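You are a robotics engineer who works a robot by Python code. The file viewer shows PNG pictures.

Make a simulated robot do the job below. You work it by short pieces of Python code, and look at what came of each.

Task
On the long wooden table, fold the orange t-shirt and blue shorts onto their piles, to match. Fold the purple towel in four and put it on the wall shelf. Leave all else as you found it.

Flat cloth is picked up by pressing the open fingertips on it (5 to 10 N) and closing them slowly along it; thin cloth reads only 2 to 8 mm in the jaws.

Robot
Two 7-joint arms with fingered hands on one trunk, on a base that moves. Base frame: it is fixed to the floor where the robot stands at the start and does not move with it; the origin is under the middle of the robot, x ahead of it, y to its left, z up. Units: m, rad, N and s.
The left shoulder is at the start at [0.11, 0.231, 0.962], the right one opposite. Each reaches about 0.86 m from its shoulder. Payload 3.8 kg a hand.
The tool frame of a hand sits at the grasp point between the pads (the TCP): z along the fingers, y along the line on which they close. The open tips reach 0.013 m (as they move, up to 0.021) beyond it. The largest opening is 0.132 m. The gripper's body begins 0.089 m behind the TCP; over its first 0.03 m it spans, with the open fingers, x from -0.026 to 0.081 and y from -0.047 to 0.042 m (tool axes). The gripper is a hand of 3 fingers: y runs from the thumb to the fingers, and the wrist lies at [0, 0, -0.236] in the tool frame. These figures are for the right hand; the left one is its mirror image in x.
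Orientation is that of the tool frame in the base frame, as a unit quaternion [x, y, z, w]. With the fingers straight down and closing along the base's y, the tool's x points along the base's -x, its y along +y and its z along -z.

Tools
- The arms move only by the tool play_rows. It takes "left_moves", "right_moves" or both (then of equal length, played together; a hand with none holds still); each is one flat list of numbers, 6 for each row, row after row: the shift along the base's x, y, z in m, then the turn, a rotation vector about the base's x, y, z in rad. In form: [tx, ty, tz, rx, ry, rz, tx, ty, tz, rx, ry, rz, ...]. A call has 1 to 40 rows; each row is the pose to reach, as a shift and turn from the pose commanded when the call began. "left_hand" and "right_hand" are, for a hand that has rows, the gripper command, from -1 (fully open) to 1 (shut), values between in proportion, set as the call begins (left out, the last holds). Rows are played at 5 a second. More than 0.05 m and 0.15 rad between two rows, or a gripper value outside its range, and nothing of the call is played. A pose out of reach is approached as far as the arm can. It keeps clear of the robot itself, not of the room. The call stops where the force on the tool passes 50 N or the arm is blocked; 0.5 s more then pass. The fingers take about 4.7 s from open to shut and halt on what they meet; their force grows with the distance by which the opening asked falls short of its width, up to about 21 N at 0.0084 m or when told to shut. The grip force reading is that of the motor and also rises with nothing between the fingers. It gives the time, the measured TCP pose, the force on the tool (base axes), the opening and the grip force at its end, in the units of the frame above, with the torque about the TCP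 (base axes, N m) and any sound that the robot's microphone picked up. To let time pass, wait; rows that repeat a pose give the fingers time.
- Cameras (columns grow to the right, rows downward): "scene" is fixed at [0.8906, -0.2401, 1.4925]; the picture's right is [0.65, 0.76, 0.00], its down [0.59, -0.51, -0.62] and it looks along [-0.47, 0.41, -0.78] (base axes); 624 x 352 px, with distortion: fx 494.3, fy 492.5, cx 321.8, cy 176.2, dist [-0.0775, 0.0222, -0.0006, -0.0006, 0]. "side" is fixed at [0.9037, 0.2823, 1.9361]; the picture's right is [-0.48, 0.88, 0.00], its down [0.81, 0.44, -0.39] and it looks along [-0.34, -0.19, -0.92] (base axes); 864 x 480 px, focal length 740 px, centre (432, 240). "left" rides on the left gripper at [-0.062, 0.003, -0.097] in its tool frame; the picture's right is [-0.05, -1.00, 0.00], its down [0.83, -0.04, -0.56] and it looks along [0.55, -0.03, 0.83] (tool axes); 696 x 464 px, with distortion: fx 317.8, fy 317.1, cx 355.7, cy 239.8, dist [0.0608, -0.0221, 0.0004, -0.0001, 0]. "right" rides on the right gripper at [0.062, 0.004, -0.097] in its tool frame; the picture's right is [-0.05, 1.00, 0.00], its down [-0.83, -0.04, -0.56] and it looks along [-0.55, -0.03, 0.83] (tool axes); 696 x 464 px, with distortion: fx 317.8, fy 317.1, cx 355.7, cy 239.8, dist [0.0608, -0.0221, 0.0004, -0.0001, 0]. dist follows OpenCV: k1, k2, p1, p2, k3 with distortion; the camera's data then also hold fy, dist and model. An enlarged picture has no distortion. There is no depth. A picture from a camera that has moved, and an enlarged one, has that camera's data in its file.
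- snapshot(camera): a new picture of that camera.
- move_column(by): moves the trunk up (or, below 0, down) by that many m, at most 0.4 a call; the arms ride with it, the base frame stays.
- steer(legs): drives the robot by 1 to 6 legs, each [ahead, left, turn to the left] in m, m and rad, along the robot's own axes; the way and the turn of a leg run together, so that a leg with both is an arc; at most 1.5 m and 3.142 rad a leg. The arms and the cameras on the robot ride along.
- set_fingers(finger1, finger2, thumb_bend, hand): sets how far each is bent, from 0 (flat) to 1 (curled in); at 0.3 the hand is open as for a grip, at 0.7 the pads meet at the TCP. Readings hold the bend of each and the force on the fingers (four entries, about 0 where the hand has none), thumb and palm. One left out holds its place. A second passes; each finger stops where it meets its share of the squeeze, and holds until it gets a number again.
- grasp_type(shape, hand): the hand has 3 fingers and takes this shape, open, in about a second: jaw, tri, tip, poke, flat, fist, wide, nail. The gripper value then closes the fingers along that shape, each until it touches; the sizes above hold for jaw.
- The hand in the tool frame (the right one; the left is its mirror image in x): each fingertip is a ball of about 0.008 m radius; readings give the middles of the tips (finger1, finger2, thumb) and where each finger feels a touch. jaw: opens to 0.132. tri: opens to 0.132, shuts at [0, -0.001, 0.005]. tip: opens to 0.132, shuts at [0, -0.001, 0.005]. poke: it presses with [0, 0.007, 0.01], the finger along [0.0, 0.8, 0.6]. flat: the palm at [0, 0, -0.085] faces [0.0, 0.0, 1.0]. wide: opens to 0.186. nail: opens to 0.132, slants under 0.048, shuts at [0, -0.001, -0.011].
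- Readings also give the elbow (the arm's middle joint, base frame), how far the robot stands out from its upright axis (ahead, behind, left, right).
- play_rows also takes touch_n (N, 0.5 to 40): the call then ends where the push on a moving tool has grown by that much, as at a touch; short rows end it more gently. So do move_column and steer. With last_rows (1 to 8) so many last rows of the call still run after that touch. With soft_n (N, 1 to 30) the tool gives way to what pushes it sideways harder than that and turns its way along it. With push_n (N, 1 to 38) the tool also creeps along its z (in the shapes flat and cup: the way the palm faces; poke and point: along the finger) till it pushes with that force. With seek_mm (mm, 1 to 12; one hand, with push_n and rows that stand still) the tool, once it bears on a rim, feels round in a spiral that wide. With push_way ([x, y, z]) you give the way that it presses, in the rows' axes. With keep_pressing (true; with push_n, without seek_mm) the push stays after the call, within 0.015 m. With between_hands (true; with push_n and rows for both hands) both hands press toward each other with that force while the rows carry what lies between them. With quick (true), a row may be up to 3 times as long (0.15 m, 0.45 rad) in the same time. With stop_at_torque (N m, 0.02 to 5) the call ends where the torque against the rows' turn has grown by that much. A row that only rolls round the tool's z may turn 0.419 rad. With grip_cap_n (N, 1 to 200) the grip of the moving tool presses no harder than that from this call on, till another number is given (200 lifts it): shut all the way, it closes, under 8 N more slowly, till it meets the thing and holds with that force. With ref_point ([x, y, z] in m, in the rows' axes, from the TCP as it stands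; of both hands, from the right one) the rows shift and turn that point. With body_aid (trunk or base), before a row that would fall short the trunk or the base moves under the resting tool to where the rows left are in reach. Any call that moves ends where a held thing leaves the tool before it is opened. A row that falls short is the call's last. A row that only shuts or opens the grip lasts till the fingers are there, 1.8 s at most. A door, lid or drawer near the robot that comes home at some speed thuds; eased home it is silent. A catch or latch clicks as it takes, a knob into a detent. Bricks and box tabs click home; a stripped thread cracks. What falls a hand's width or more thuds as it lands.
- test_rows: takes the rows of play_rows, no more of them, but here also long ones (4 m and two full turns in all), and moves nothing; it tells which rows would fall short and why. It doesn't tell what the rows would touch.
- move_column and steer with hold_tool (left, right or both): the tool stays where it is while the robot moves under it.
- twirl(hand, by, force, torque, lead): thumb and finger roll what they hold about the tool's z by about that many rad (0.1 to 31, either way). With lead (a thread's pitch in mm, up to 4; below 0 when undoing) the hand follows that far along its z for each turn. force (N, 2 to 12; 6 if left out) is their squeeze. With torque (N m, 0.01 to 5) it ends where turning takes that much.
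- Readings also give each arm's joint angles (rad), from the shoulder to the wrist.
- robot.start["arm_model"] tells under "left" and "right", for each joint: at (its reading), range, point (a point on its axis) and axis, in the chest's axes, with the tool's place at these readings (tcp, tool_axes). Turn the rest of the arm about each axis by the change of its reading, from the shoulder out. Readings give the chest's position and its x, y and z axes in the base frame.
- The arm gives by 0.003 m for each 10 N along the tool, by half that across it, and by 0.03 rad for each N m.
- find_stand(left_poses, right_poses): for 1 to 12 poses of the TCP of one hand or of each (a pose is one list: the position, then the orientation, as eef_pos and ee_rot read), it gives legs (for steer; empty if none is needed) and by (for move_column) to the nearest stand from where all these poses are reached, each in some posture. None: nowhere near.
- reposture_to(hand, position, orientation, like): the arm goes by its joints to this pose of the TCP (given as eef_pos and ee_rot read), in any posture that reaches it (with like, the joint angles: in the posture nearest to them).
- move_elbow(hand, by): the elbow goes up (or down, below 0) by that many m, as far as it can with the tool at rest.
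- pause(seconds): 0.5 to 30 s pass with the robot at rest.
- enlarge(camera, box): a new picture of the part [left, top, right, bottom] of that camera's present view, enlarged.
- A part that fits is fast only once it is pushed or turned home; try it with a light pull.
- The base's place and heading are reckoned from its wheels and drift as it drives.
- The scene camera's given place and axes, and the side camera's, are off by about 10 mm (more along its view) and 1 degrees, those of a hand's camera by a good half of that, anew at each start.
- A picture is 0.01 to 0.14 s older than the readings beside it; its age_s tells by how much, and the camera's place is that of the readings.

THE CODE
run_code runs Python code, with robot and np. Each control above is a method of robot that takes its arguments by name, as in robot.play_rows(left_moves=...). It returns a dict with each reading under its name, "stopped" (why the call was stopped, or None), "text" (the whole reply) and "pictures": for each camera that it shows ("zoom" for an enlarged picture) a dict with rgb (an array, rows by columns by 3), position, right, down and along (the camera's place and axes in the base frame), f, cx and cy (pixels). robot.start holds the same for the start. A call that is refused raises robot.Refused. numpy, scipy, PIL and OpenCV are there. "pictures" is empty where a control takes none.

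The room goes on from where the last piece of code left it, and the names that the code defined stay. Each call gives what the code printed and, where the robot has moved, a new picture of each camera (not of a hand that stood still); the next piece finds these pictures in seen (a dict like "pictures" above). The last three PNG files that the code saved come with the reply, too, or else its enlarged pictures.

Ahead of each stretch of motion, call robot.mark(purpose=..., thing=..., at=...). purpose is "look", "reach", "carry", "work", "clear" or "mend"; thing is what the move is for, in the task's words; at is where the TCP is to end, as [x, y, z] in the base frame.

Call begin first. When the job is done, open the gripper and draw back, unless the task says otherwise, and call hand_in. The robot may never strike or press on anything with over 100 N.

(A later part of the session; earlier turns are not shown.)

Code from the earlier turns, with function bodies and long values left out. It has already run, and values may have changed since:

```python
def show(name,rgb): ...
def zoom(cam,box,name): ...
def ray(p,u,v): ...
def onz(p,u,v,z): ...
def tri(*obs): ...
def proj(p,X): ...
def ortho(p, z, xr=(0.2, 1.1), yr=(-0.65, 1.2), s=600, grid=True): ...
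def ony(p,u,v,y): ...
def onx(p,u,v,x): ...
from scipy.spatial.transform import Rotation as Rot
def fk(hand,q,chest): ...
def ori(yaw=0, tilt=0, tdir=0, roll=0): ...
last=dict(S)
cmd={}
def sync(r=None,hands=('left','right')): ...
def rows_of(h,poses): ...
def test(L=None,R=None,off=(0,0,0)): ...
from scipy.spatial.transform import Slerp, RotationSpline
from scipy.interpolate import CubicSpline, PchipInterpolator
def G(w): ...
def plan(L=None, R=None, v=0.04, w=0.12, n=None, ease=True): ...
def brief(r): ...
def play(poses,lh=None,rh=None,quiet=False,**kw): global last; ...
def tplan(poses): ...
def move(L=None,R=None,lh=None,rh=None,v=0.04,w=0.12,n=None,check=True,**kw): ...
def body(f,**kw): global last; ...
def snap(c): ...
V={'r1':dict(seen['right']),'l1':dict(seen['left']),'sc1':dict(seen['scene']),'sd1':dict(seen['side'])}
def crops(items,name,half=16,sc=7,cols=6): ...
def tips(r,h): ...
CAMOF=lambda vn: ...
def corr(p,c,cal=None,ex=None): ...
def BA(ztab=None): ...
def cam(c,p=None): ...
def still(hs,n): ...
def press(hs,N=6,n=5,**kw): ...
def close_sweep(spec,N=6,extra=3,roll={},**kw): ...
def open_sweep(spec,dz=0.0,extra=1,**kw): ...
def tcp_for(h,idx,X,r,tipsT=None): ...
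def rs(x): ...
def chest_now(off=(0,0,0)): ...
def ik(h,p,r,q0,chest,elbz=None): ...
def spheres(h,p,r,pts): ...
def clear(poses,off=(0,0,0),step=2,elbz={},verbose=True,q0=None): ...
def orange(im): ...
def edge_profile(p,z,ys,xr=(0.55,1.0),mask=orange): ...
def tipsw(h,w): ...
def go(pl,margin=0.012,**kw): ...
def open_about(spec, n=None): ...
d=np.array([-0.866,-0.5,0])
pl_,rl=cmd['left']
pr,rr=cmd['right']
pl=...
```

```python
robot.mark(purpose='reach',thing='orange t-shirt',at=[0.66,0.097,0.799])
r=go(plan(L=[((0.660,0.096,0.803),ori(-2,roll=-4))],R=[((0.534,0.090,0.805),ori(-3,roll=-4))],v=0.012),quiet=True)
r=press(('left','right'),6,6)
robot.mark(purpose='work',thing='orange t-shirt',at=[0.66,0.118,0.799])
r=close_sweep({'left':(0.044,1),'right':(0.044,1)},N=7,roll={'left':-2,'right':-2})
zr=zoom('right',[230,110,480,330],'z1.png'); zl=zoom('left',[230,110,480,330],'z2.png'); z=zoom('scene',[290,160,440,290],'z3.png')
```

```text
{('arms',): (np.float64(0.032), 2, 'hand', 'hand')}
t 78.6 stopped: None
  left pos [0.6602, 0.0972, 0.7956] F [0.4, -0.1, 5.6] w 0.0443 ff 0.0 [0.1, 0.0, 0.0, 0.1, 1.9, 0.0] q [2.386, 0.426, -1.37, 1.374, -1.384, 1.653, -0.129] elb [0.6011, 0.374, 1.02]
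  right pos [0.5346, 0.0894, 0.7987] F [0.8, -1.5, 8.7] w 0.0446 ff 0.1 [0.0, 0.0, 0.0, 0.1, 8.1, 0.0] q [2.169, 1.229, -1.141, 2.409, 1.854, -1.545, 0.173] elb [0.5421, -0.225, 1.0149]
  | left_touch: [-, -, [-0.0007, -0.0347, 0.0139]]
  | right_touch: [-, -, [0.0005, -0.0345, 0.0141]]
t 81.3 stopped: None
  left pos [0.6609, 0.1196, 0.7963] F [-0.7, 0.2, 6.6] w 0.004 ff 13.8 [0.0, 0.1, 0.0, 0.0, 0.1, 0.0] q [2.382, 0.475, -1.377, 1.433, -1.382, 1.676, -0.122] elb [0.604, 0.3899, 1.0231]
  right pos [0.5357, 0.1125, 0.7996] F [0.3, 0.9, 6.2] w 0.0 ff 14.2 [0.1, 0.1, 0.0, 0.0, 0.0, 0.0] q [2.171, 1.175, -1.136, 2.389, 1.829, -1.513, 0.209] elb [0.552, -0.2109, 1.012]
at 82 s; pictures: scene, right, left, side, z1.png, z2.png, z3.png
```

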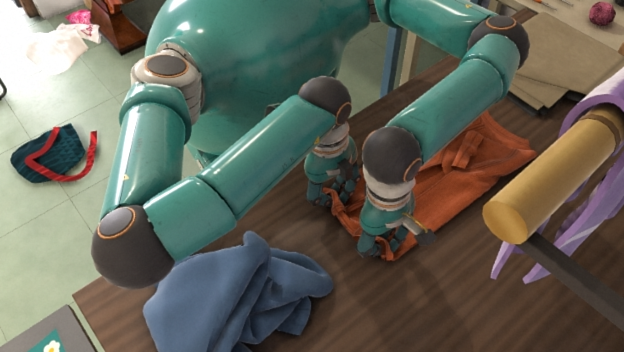

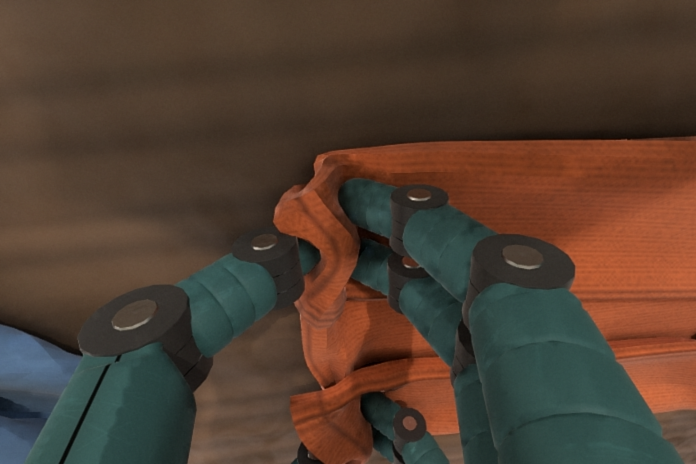

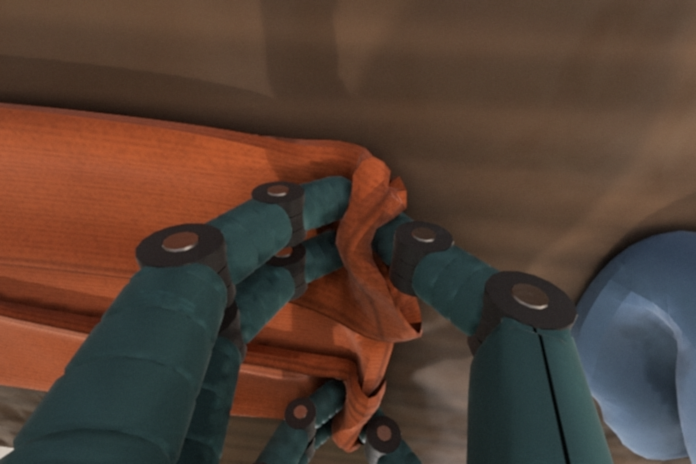

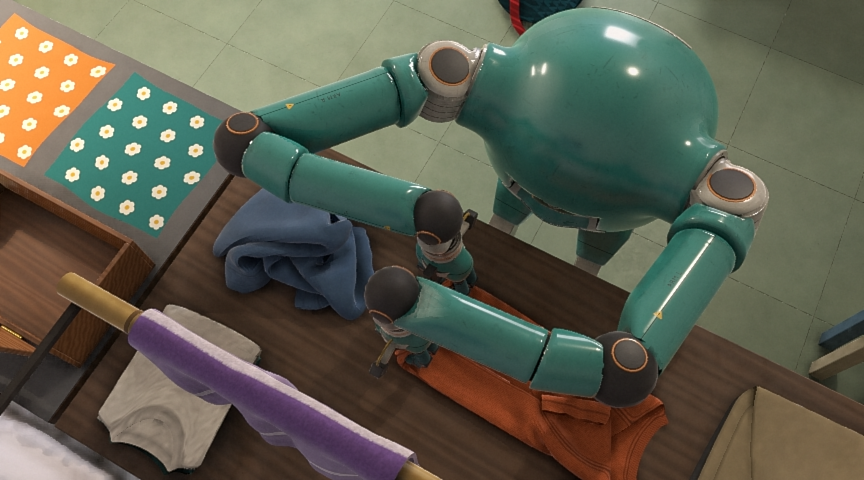

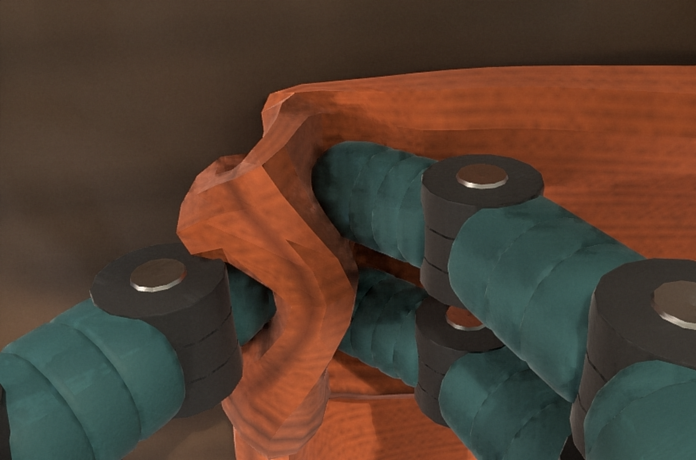

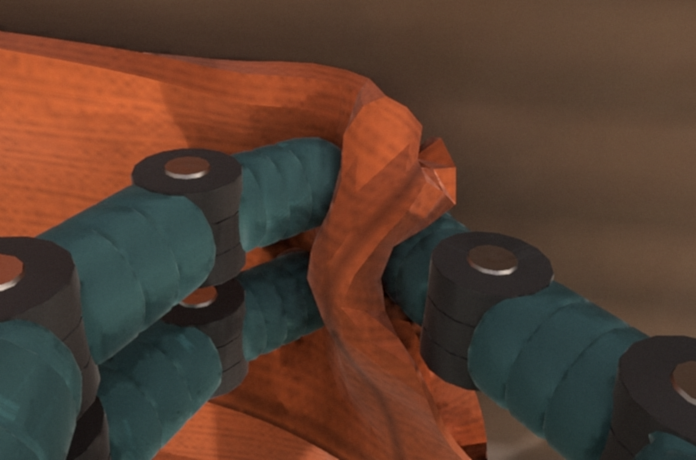

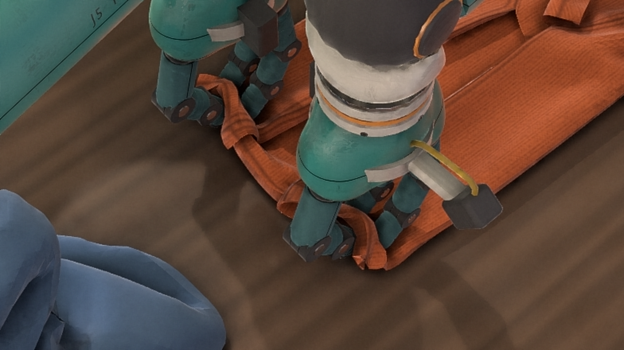

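```python
def hemarc(tl,tr,top=0.94):
    yz=[(0.122,0.832),(0.165,0.895),(0.275,top),(0.382,0.898),(0.422,0.852),(0.431,0.83)]
    fr=[0.03,0.17,0.5,0.85,0.97,1]
    Lw=[((0.661+0.025*f,y+0.007-0.003*f,z-0.002),ori(-2,tl*f,-75,roll=-6*(1-f))) for (y,z),f in zip(yz,fr)]
    Rw=[((0.5355+0.025*f,y,z),ori(-3,tr*f,-80,roll=-6*(1-f))) for (y,z),f in zip(yz,fr)]
    return plan(L=Lw,R=Rw,v=0.02,w=0.08)
for tl,tr,top in((20,20,0.94),(15,12,0.93),(10,5,0.93)):
    pl=hemarc(tl,tr,top); print(tl,tr,len(pl['left']),tplan(pl)); b=clear(pl)
```

```text
20 20 27 every row is in reach
left q end [ 1.99  1.62 -1.11  1.95 -1.17  1.36 -0.78] elbow [0.446 0.713 1.013]
right q end [ 2.67 -0.23 -1.44  0.66  1.87 -1.92 -0.1 ] elbow [0.48  0.219 1.036]
{('left', 'shelf'): (np.float64(0.051), 20, 'fore'), ('arms',): (np.float64(0.006), 26, 'fore', 'fore')}
15 12 27 every row is in reach
left q end [ 2.04  1.57 -1.13  1.94 -1.22  1.45 -0.72] elbow [0.461 0.703 1.015]
right q end [ 2.63 -0.07 -1.39  0.92  1.88 -1.79  0.02] elbow [0.516 0.183 1.047]
{('left', 'shelf'): (np.float64(0.047), 20, 'fore'), ('arms',): (np.float64(0.02), 26, 'fore', 'fore')}
10 5 27 every row is in reach
left q end [ 2.09  1.52 -1.16  1.93 -1.26  1.53 -0.68] elbow [0.476 0.693 1.017]
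right q end [ 2.59  0.04 -1.35  1.09  1.87 -1.68  0.09] elbow [0.539 0.153 1.049]
{('left', 'shelf'): (np.float64(0.042), 20, 'fore'), ('arms',): (np.float64(0.029), 26, 'hand', 'hand')}
at 82 s; pictures: scene, side
```

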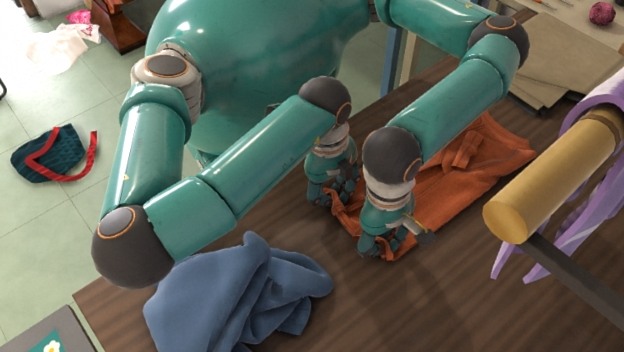

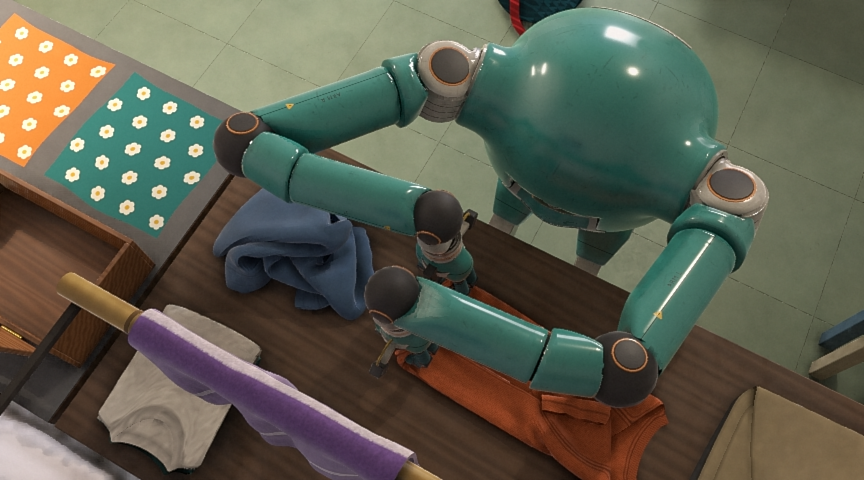

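```python
robot.mark(purpose='work',thing='orange t-shirt',at=[0.686,0.435,0.828])
r=go(hemarc(14,12,0.935))
show('o1.png',ortho(cam('scene',snap('scene')),0.80,xr=(0.45,0.85),yr=(0.2,0.6),s=1600))
show('o2.png',ortho(cam('side',snap('side')),0.80,xr=(0.45,0.85),yr=(0.2,0.6),s=1600))
```

```text
{('left', 'shelf'): (np.float64(0.046), 21, 'fore'), ('arms',): (np.float64(0.018), 25, 'fore', 'fore')}
t 87.4 stopped: None
  left pos [0.6859, 0.435, 0.825] F [-1.2, -0.7, 0.2] w 0.0022 ff 14.2 [0.0, 0.1, 0.0, 0.0, 0.0, 0.0] q [2.082, 1.566, -1.196, 1.941, -1.223, 1.445, -0.726] elb [0.463, 0.7011, 1.02]
  right pos [0.5603, 0.4297, 0.8272] F [1.9, -0.2, -0.2] w 0.0 ff 13.9 [0.0, 0.0, 0.0, 0.1, 0.1, 0.0] q [2.608, -0.075, -1.363, 0.92, 1.843, -1.806, 0.033] elb [0.5181, 0.1831, 1.0421]
at 88 s; pictures: scene, right, left, side, o1.png, o2.png
```

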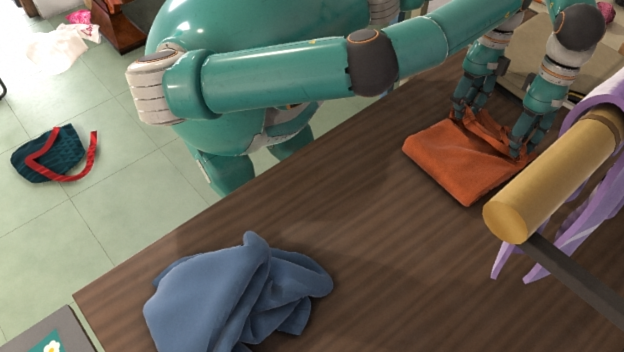

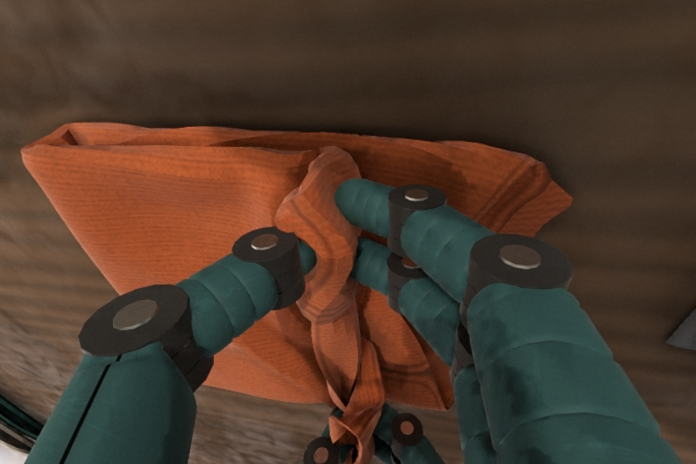

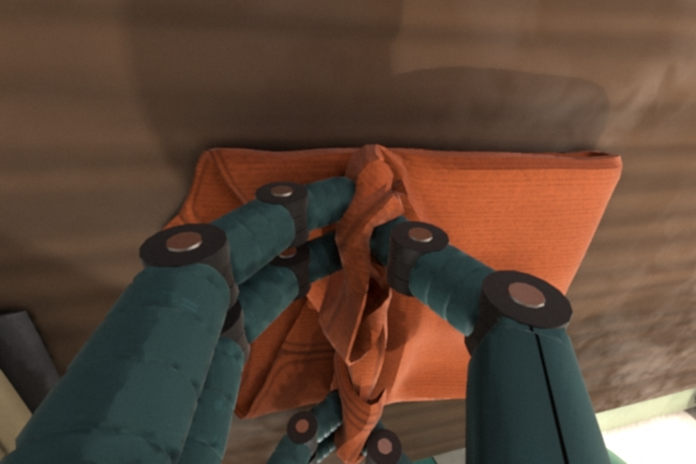

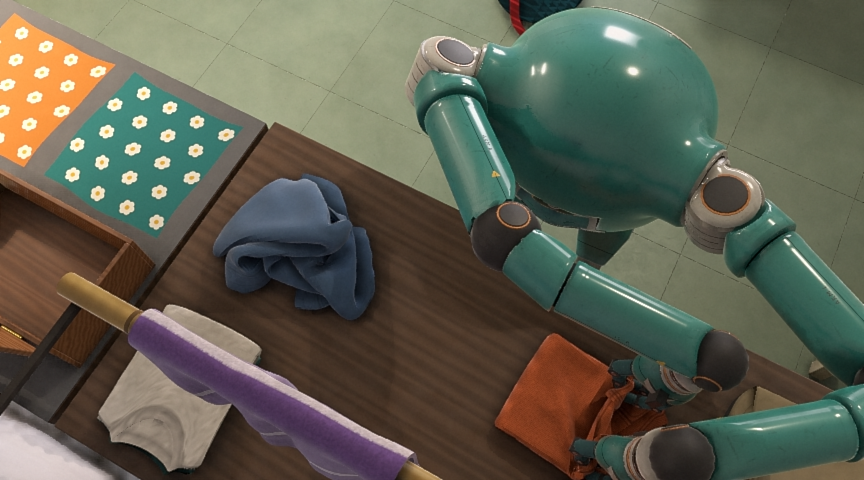

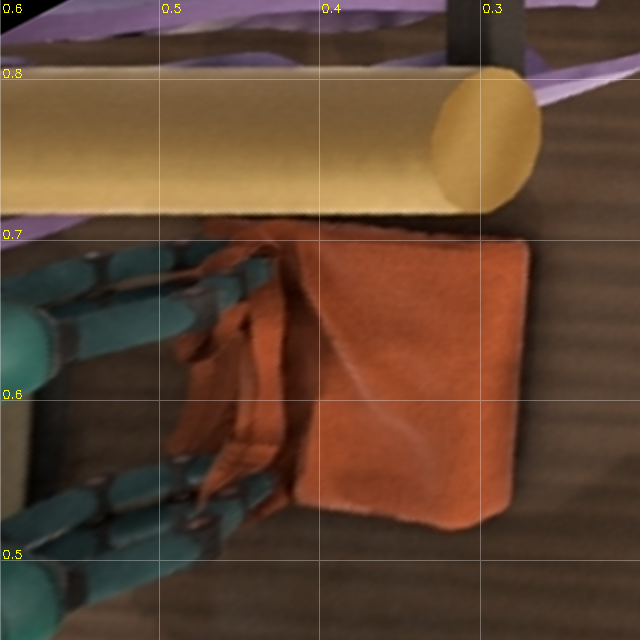

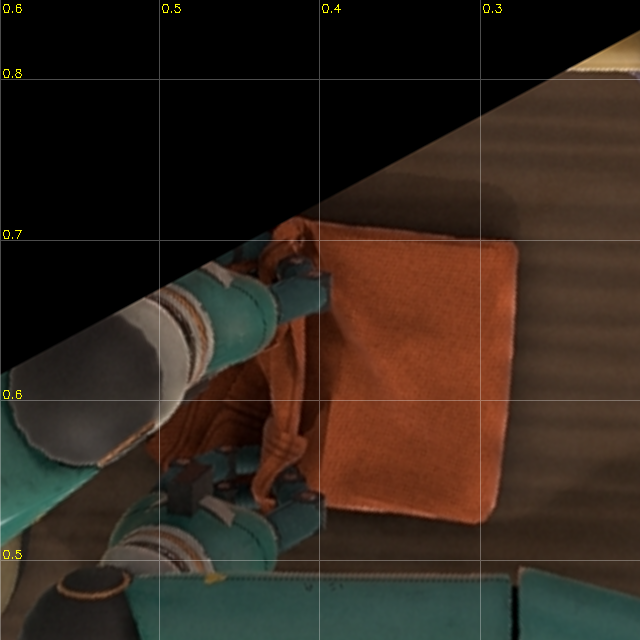

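```python
robot.mark(purpose='clear',thing='orange t-shirt',at=[0.686,0.465,0.835])
pl=open_about({'left':dict(idx=2,r1=ori(-2,12,85),w=0.06,d=(-0.001,0.003,-0.001)),'right':dict(idx=2,r1=ori(-3,12,87),w=0.06,d=(0.001,0.003,-0.001))})
r=go(pl,lh=G(0.06),rh=G(0.06))
print(tips(last,'left'),tips(last,'right'))
z=zoom('scene',[390,70,560,220],'z1.png')
```

```text
{('left', 'shelf'): (np.float64(0.043), 11, 'fore'), ('arms',): (np.float64(0.018), 0, 'fore', 'fore')}
t 91.0 stopped: None
  left pos [0.6857, 0.4642, 0.835] F [0.3, -0.4, 0.0] w 0.0598 ff 0.0 [0.0, 0.0, 0.0, 0.0, 0.0, 0.0] q [2.222, 1.375, -1.278, 1.906, -1.422, 1.838, -0.576] elb [0.5118, 0.659, 1.0291]
  right pos [0.5626, 0.4606, 0.8363] F [0.1, -0.2, -0.4] w 0.0601 ff 0.0 [0.0, 0.0, 0.1, 0.0, 0.0, 0.0] q [2.505, 0.162, -1.272, 1.292, 1.775, -1.443, 0.169] elb [0.5671, 0.115, 1.039]
[[0.69946191 0.50232674 0.83686582]
 [0.67486507 0.50305413 0.83753387]
 [0.6843356  0.42626699 0.82305826]] [[0.55261384 0.49949054 0.83920044]
 [0.57716967 0.49800203 0.83912717]
 [0.56009236 0.42304624 0.82472386]]
at 91 s; pictures: scene, right, left, side, z1.png
```

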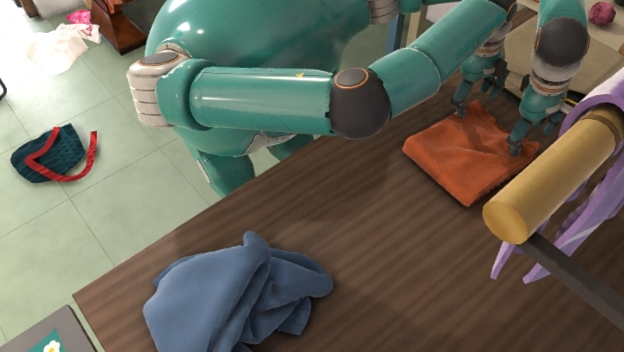

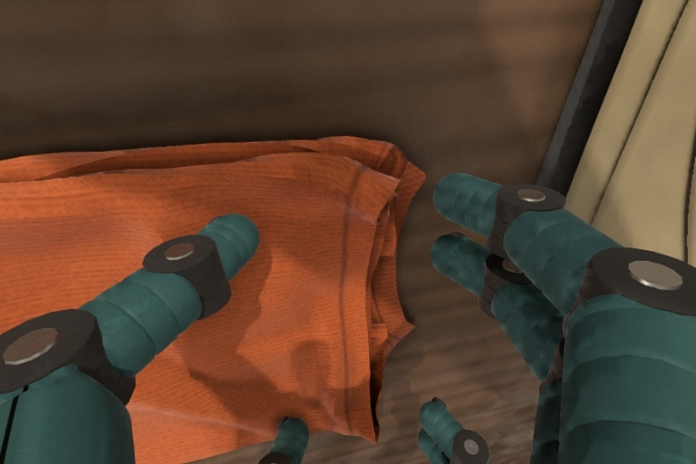

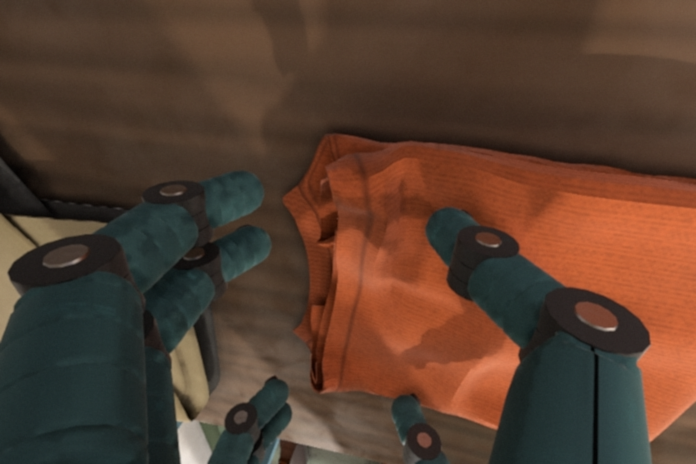

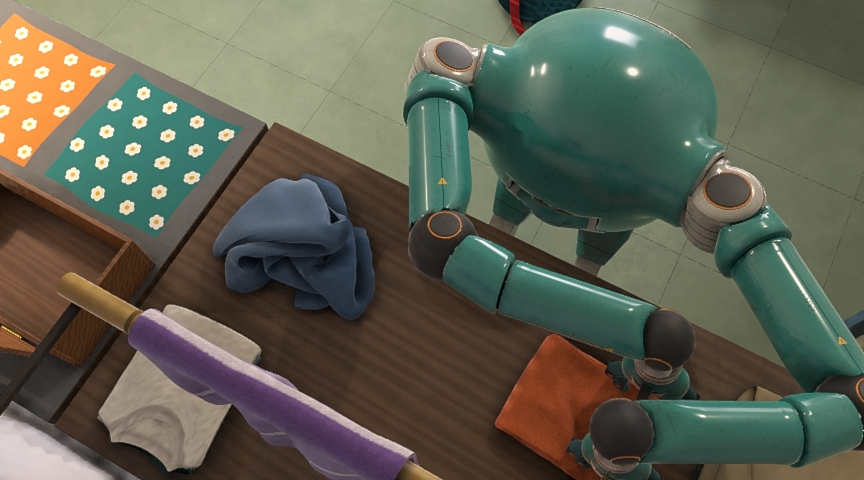

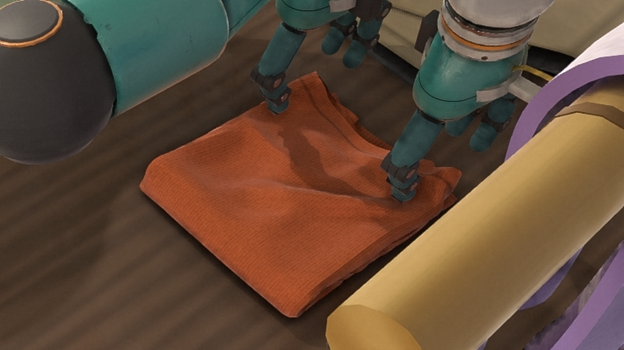

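```python
V.update(r4=dict(seen['right']),l4=dict(seen['left']))
robot.mark(purpose='reach',thing='orange t-shirt',at=[0.675,0.29,0.845])
pl=plan(L=[((0.686,0.45,0.858),ori(-2,12,85)),((0.678,0.33,0.86),ori(-5,14,85)),((0.675,0.288,0.845),ori(-5,16,85))],
        R=[((0.562,0.447,0.86),ori(-3,12,87)),((0.554,0.335,0.862),ori(-5,14,85)),((0.551,0.298,0.847),ori(-5,16,85))],v=0.028)
r=go(pl,lh=G(0.05),rh=G(0.05))
show('o1.png',ortho(cam('left',snap('left')),0.798,xr=(0.48,0.74),yr=(0.22,0.44),s=2400))
show('o2.png',ortho(cam('right',snap('right')),0.798,xr=(0.48,0.74),yr=(0.22,0.44),s=2400))
print(tips(last,'left'),tips(last,'right'))
```

```text
{('left', 'shelf'): (np.float64(0.036), 1, 'fore'), ('arms',): (np.float64(0.027), 0, 'fore', 'hand')}
t 93.2 stopped: None
  left pos [0.6745, 0.288, 0.842] F [0.2, -0.3, 0.0] w 0.0508 ff 0.0 [0.0, 0.0, 0.0, 0.1, 0.0, 0.1] q [2.492, 0.873, -1.506, 1.721, -1.286, 1.789, -0.302] elb [0.5829, 0.5089, 1.074]
  right pos [0.55, 0.2967, 0.8442] F [-0.1, 0.1, -0.3] w 0.05 ff 0.1 [0.0, 0.0, 0.1, 0.1, 0.0, 0.0] q [2.384, 0.703, -1.211, 1.998, 1.785, -1.386, 0.374] elb [0.6, -0.0592, 1.0422]
[[0.69015592 0.32064176 0.845943  ]
 [0.66497639 0.32199561 0.84585351]
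 [0.67148052 0.25694831 0.82959697]] [[0.54052154 0.33048409 0.84805283]
 [0.56464963 0.32859718 0.84798128]
 [0.54767384 0.26513124 0.83150108]]
at 93 s; pictures: scene, right, left, side, o1.png, o2.png
```

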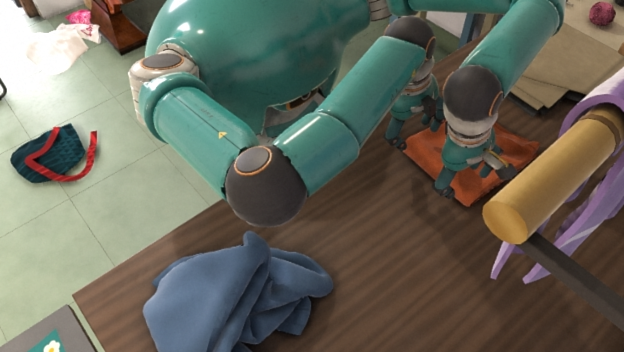

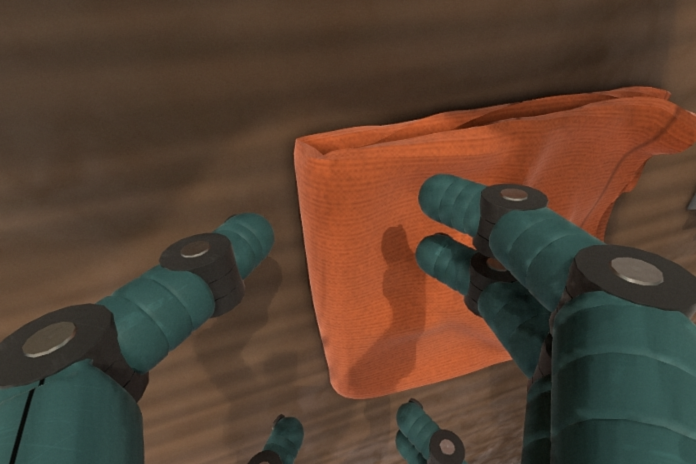

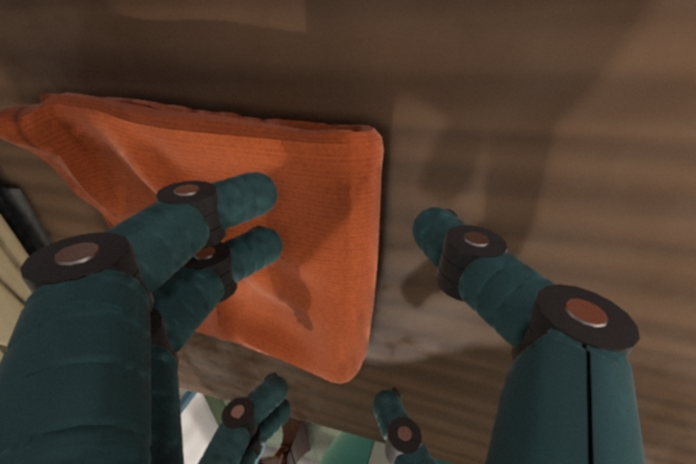

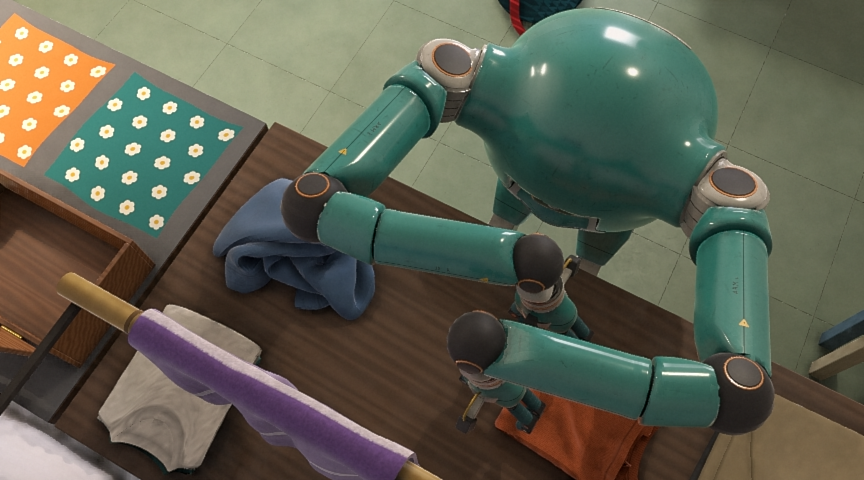

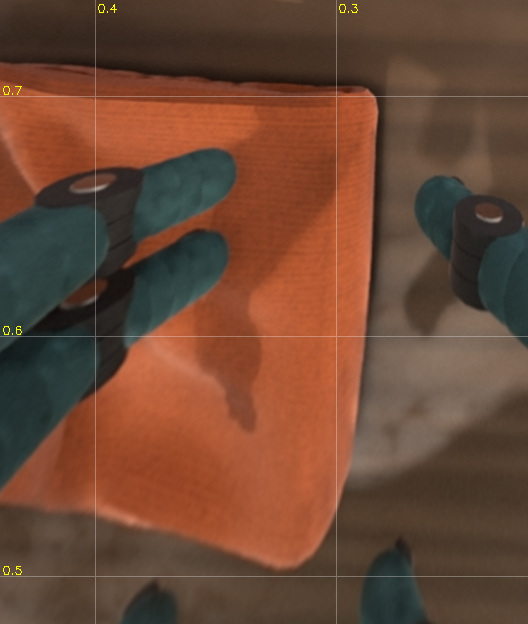

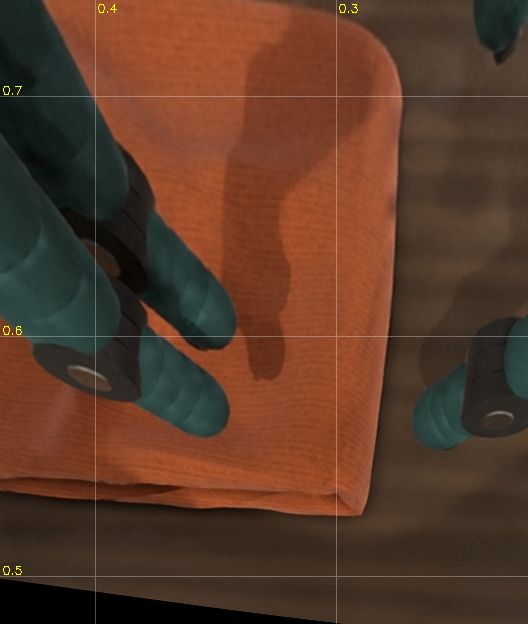

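```python
def close_sweep(spec,N=6,extra=3,roll={},dz=0,**kw):
    n=int(np.ceil(max(w for w,_ in spec.values())/0.0056))+extra; poses={}
    for h,(w,f) in spec.items():
        p,r=cmd[h]; y=r.apply([0,1,0]); y[2]=0; y/=np.linalg.norm(y)
        poses[h]=[(p+(y*f+[0,0,dz/(w/2)])*min(w/2,0.0028*(i+1)),r*Rot.from_euler('x',roll.get(h,0),degrees=True)) for i in range(n)]
    return play(poses,lh=1 if 'left' in spec else None,rh=1 if 'right' in spec else None,push_n=N,**kw)
robot.mark(purpose='reach',thing='orange t-shirt',at=[0.676,0.30,0.80])
o=ori(-5,13,85)
r=go(plan(L=[tcp_for('left',2,(0.673,0.270,0.815),o,tipsw('left',0.04)),tcp_for('left',2,(0.673,0.273,0.793),o,tipsw('left',0.04))],
          R=[tcp_for('right',2,(0.549,0.273,0.817),o,tipsw('right',0.04)),tcp_for('right',2,(0.549,0.276,0.796),o,tipsw('right',0.04))],v=0.011),lh=G(0.04),rh=G(0.04),quiet=True)
r=press(('left','right'),6,5)
robot.mark(purpose='work',thing='orange t-shirt',at=[0.677,0.32,0.80])
r=close_sweep({'left':(0.038,1),'right':(0.038,1)},N=7,dz=-0.003)
zr=zoom('right',[230,110,480,330],'z1.png'); zl=zoom('left',[230,110,480,330],'z2.png'); z=zoom('scene',[380,80,550,220],'z3.png')
```

```text
{('arms',): (np.float64(0.03), 0, 'hand', 'hand')}
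t 96.3 stopped: None
  left pos [0.6755, 0.3001, 0.7998] F [0.8, -1.7, 7.0] w 0.0396 ff 0.1 [0.0, 0.1, 0.1, 0.0, 6.2, 0.0] q [2.405, 0.937, -1.511, 1.808, -1.356, 1.689, -0.29] elb [0.5839, 0.533, 1.0499]
  right pos [0.551, 0.302, 0.8038] F [0.4, -0.6, 5.4] w 0.0407 ff 0.0 [0.0, 0.0, 0.0, 0.0, 5.1, 0.0] q [2.344, 0.642, -1.278, 1.984, 1.71, -1.379, 0.393] elb [0.6049, -0.043, 1.0239]
  | left_touch: [-, -, [0.0016, -0.0316, 0.0142]]
  | right_touch: [-, -, [0.0005, -0.0318, 0.0143]]
t 98.8 stopped: None
  left pos [0.6764, 0.319, 0.799] F [-0.5, -0.9, 6.7] w 0.0076 ff 14.3 [0.0, 0.0, 0.0, 0.0, 0.1, 0.1] q [2.395, 0.986, -1.513, 1.834, -1.367, 1.695, -0.314] elb [0.578, 0.5491, 1.0491]
  right pos [0.553, 0.3222, 0.803] F [1.5, 0.2, 7.0] w 0.0029 ff 13.5 [0.0, 0.0, 0.0, 0.1, 0.1, 0.1] q [2.349, 0.588, -1.281, 1.927, 1.695, -1.374, 0.389] elb [0.6058, -0.025, 1.0221]
at 99 s; pictures: scene, right, left, side, z1.png, z2.png, z3.png
```

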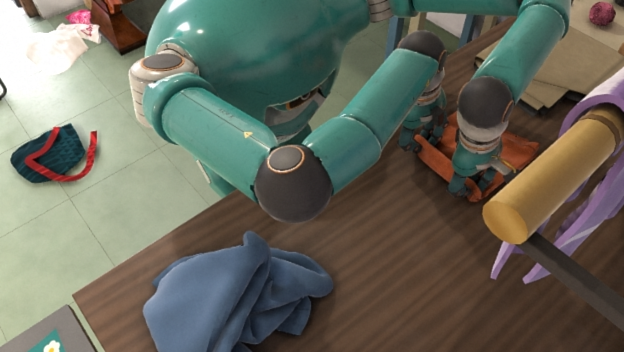

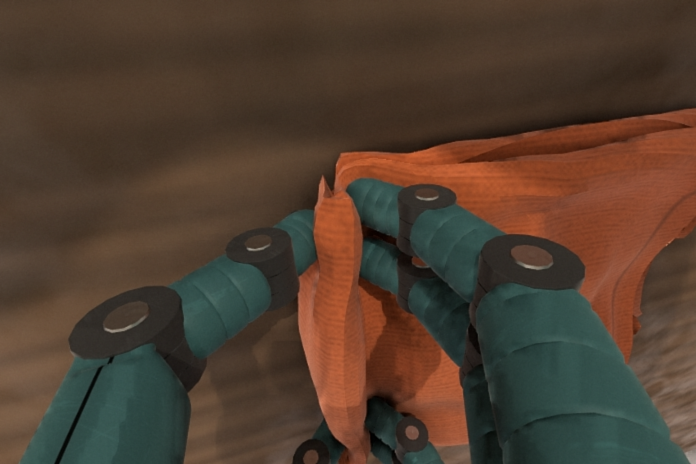

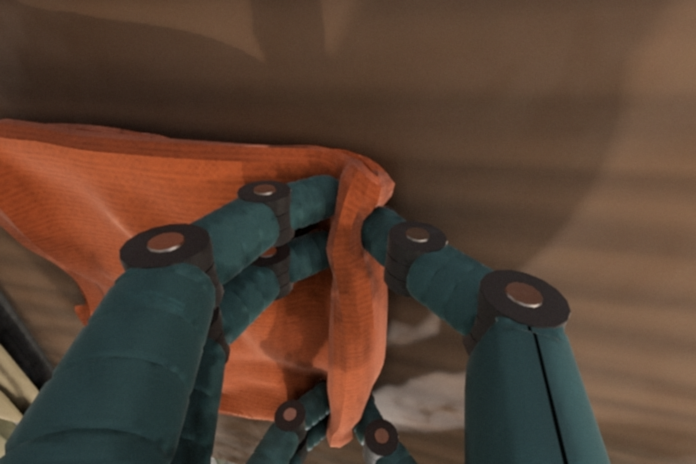

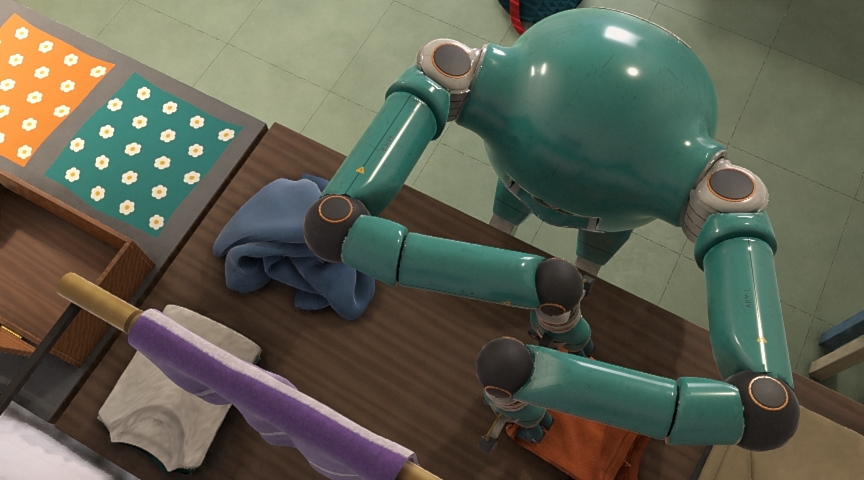

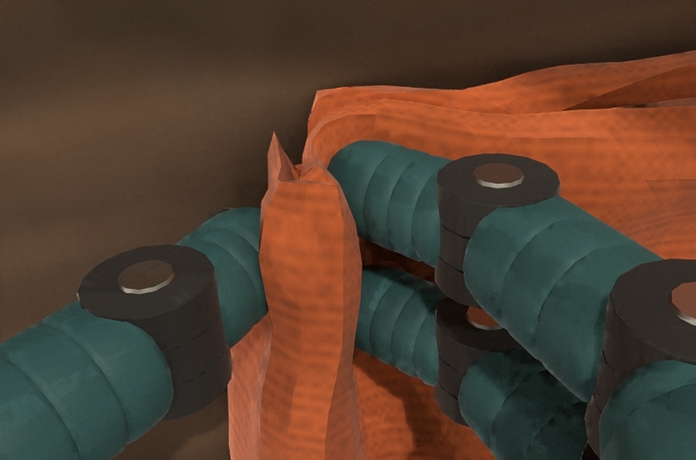

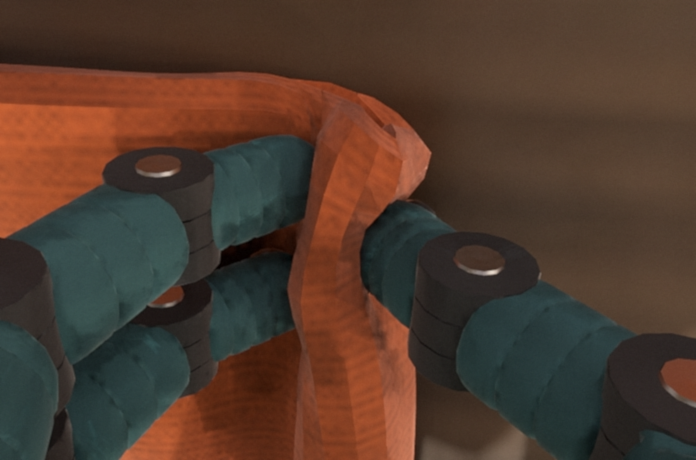

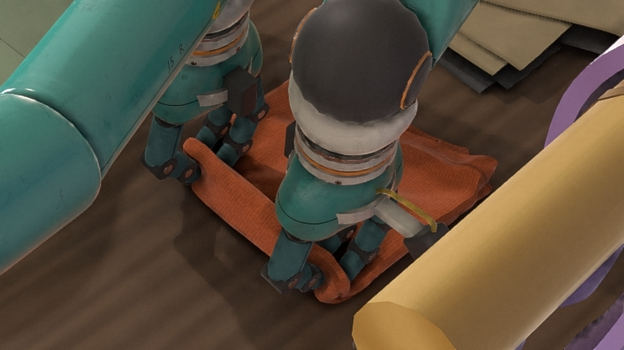

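```python
robot.mark(purpose='carry',thing='orange t-shirt',at=[0.676,0.32,0.97])
r=body(robot.move_column,by=0.17)
z=zoom('scene',[330,0,560,220],'z3.png')
```

```text
t 102.7 stopped: None
  left pos [0.6767, 0.3194, 0.9645] F [-0.3, -0.2, 0.0] w 0.0068 ff 14.3 [0.0, 0.1, 0.1, 0.0, 0.0, 0.0] q [1.944, 0.85, -1.236, 1.674, -1.524, 1.852, -0.414] elb [0.5549, 0.54, 1.1702]
  right pos [0.5531, 0.3214, 0.9697] F [0.8, -0.1, -0.5] w 0.0025 ff 14.1 [0.0, 0.1, 0.0, 0.0, 0.0, 0.0] q [1.902, 0.449, -1.038, 1.806, 1.55, -1.6, 0.269] elb [0.5739, -0.02, 1.126]
  base [0.1774, 0.202, -0.007] chest [0.205, 0.2024, 1.1167] [[0.9288, -0.0018, -0.3706], [0.0019, 1.0, 0.0], [0.3706, -0.0007, 0.9288]] travel [-0.415, 0.067] out [0.58, 0.28, 0.4, 0.31]
at 103 s; pictures: scene, right, left, side, z3.png
```

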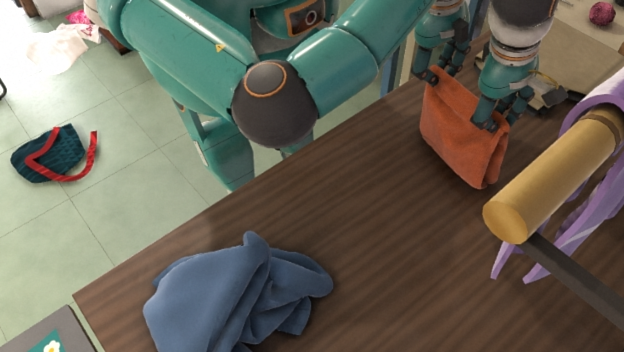

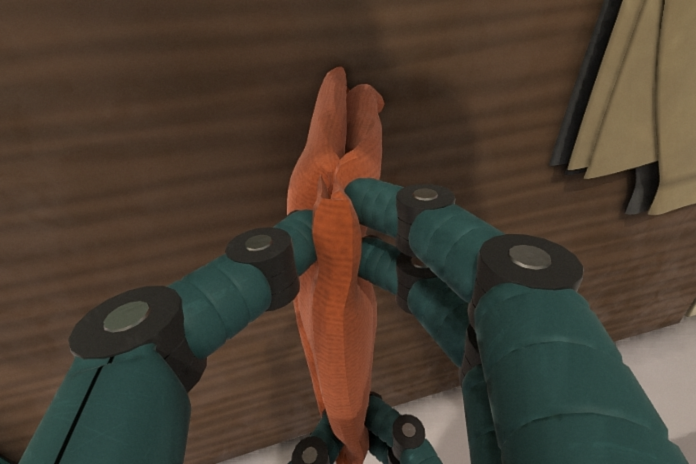

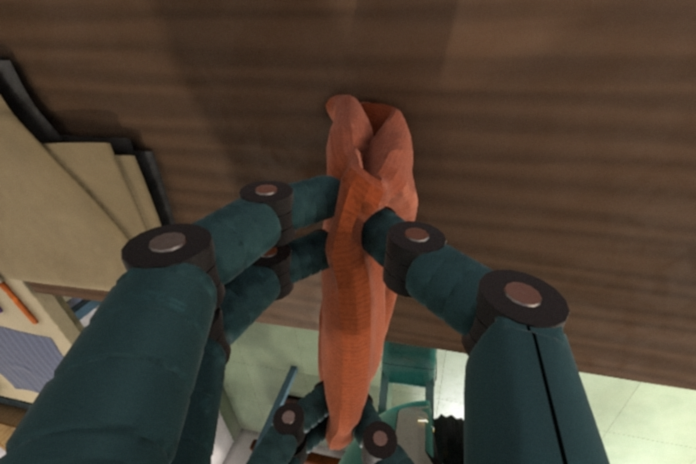

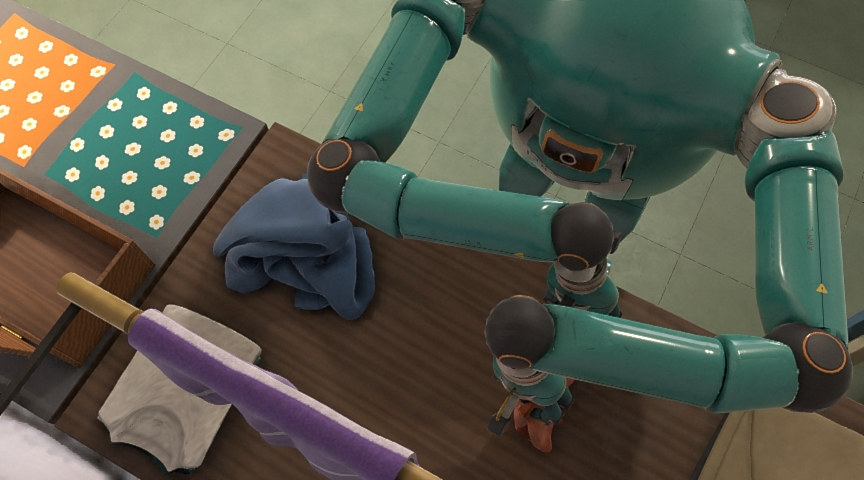

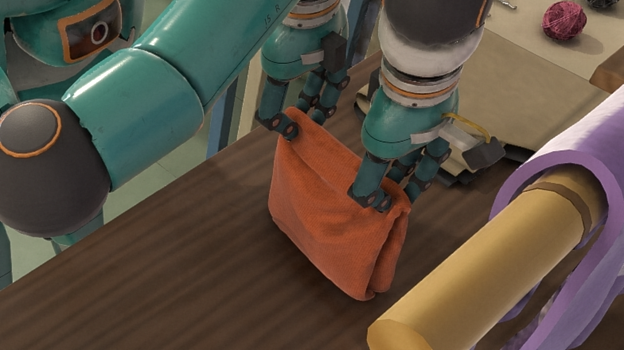

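```python
def pair_grab():
    global PAIR
    C=(cmd['left'][0]+cmd['right'][0])/2; a=cmd['left'][0]-cmd['right'][0]; a[2]=0; a/=np.linalg.norm(a)
    PAIR=dict(C=C,a=a,rel={h:(cmd[h][0]-C,cmd[h][1]) for h in cmd})
def pair_pose(C,dpsi,dtilt,spread=0):
    # dtilt: turn about the right->left axis; positive swings the tips toward the side that lies ahead when the left hand is on the left
    Rp=Rot.from_euler('z',dpsi,degrees=True)*Rot.from_rotvec(-PAIR['a']*np.radians(dtilt))
    return {h:(np.array(C)+Rp.apply(o+PAIR['a']*spread/2*(1 if h=='left' else -1)),Rp*r) for h,(o,r) in PAIR['rel'].items()}
def pair_plan(keys,v=0.025,w=0.09,n=None):
    K=np.array([list(k[0])+list(k[1:]) for k in keys],float)
    seg=np.maximum(np.linalg.norm(np.diff(K[:,:3],axis=0),axis=1)/v,np.radians(np.linalg.norm(np.diff(K[:,3:5],axis=0),axis=1))/w)+1e-3
    T=np.r_[0,np.cumsum(seg)]; N=n or int(np.ceil(T[-1]*1.25)); u=np.arange(1,N+1)/N; a=0.2
    s=np.where(u<a,u*u/(2*a),np.where(u>1-a,(1-a)-(1-u)**2/(2*a),u-a/2))/(1-a)
    X=PchipInterpolator(T,K)(np.clip(s*T[-1],0,T[-1])); ps=[pair_pose(x[:3],*x[3:]) for x in X]
    return {h:[p[h] for p in ps] for h in('left','right')}
pair_grab(); print(PAIR['C'],PAIR['a'])
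robot.mark(purpose='carry',thing='orange t-shirt',at=[0.63,0.28,1.10])
pl=pair_plan([(PAIR['C'],0,0),((0.612,0.30,1.03),8,6),((0.615,0.25,1.08),50,20),((0.63,0.215,1.10),94,38)])
print(pl['left'][-1][0],pl['right'][-1][0],pl['left'][-1][1].apply([0,0,1]))
r=go(pl)
z=zoom('scene',[280,0,560,260],'z3.png')
```

```text
[0.6149 0.3204 0.9671] [ 0.99986911 -0.01617911  0.        ]
[0.62828503 0.27680503 1.09795117] [0.63171497 0.15319497 1.10204883] [ 0.42385968  0.0329944  -0.9051267 ]
{('left', 'shelf'): (np.float64(0.052), 9, 'cam'), ('arms',): (np.float64(0.03), 0, 'hand', 'hand')}
t 108.3 stopped: None
  left pos [0.6287, 0.277, 1.0985] F [0.3, -0.1, -0.6] w 0.0065 ff 14.0 [0.0, 0.0, 0.0, 0.0, 0.0, 0.0] q [2.419, 1.044, -1.391, 2.059, -1.426, 1.576, 1.527] elb [0.4939, 0.564, 1.3029]
  right pos [0.6316, 0.1534, 1.1018] F [-0.1, -0.1, -0.5] w 0.0022 ff 14.4 [0.1, 0.0, 0.0, 0.0, 0.0, 0.0] q [2.248, 0.97, -1.164, 2.026, 1.639, -1.665, -1.559] elb [0.5198, -0.1498, 1.266]
at 109 s; pictures: scene, right, left, side, z3.png
```

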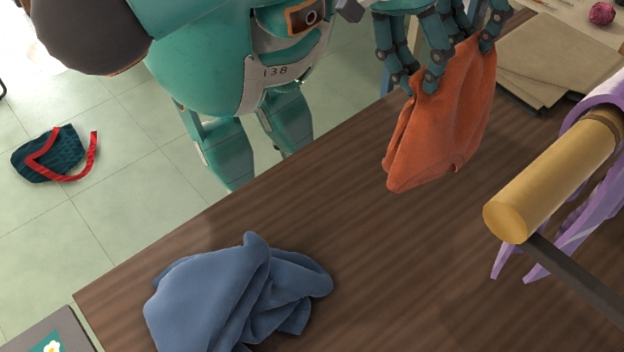

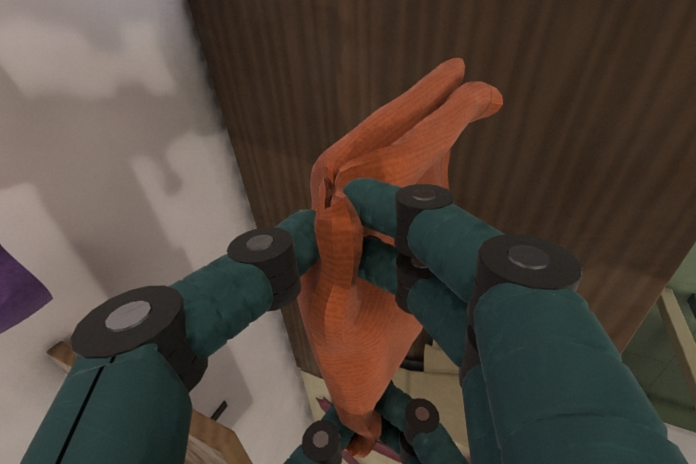

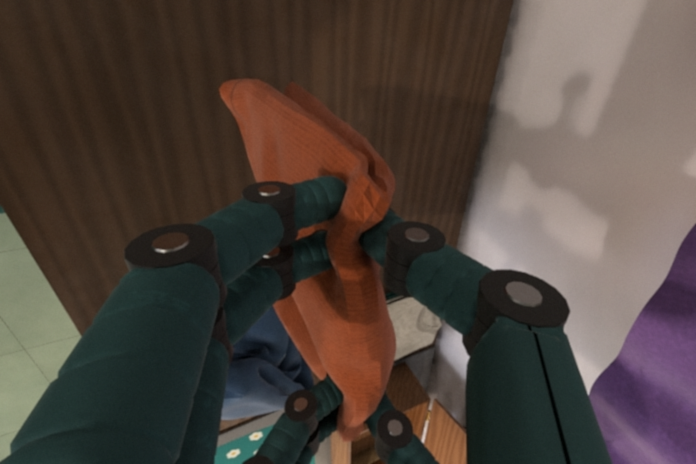

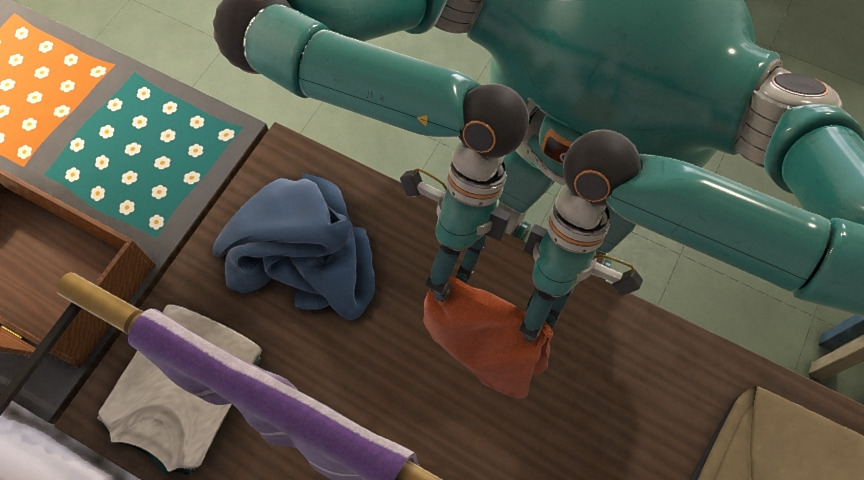

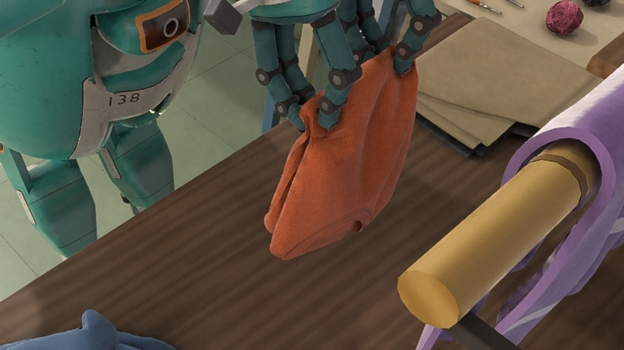

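```python
z1=zoom('scene',[370,30,510,205],'z1.png'); z2=zoom('right',[300,40,520,260],'z2.png'); z3=zoom('side',[410,260,570,410],'z3.png')
print(tri((cam('scene',snap('scene')),388,189),(cam('right',snap('right')),460,60)))
print(tri((cam('scene',snap('scene')),383,165),(cam('right',snap('right')),497,97)))
```

```text
(array([0.6329, 0.124 , 0.9117]), [0.0006, 0.0006])
(array([0.6023, 0.1444, 0.9241]), [0.0006, 0.0006])
at 109 s; pictures: z1.png, z2.png, z3.png
```

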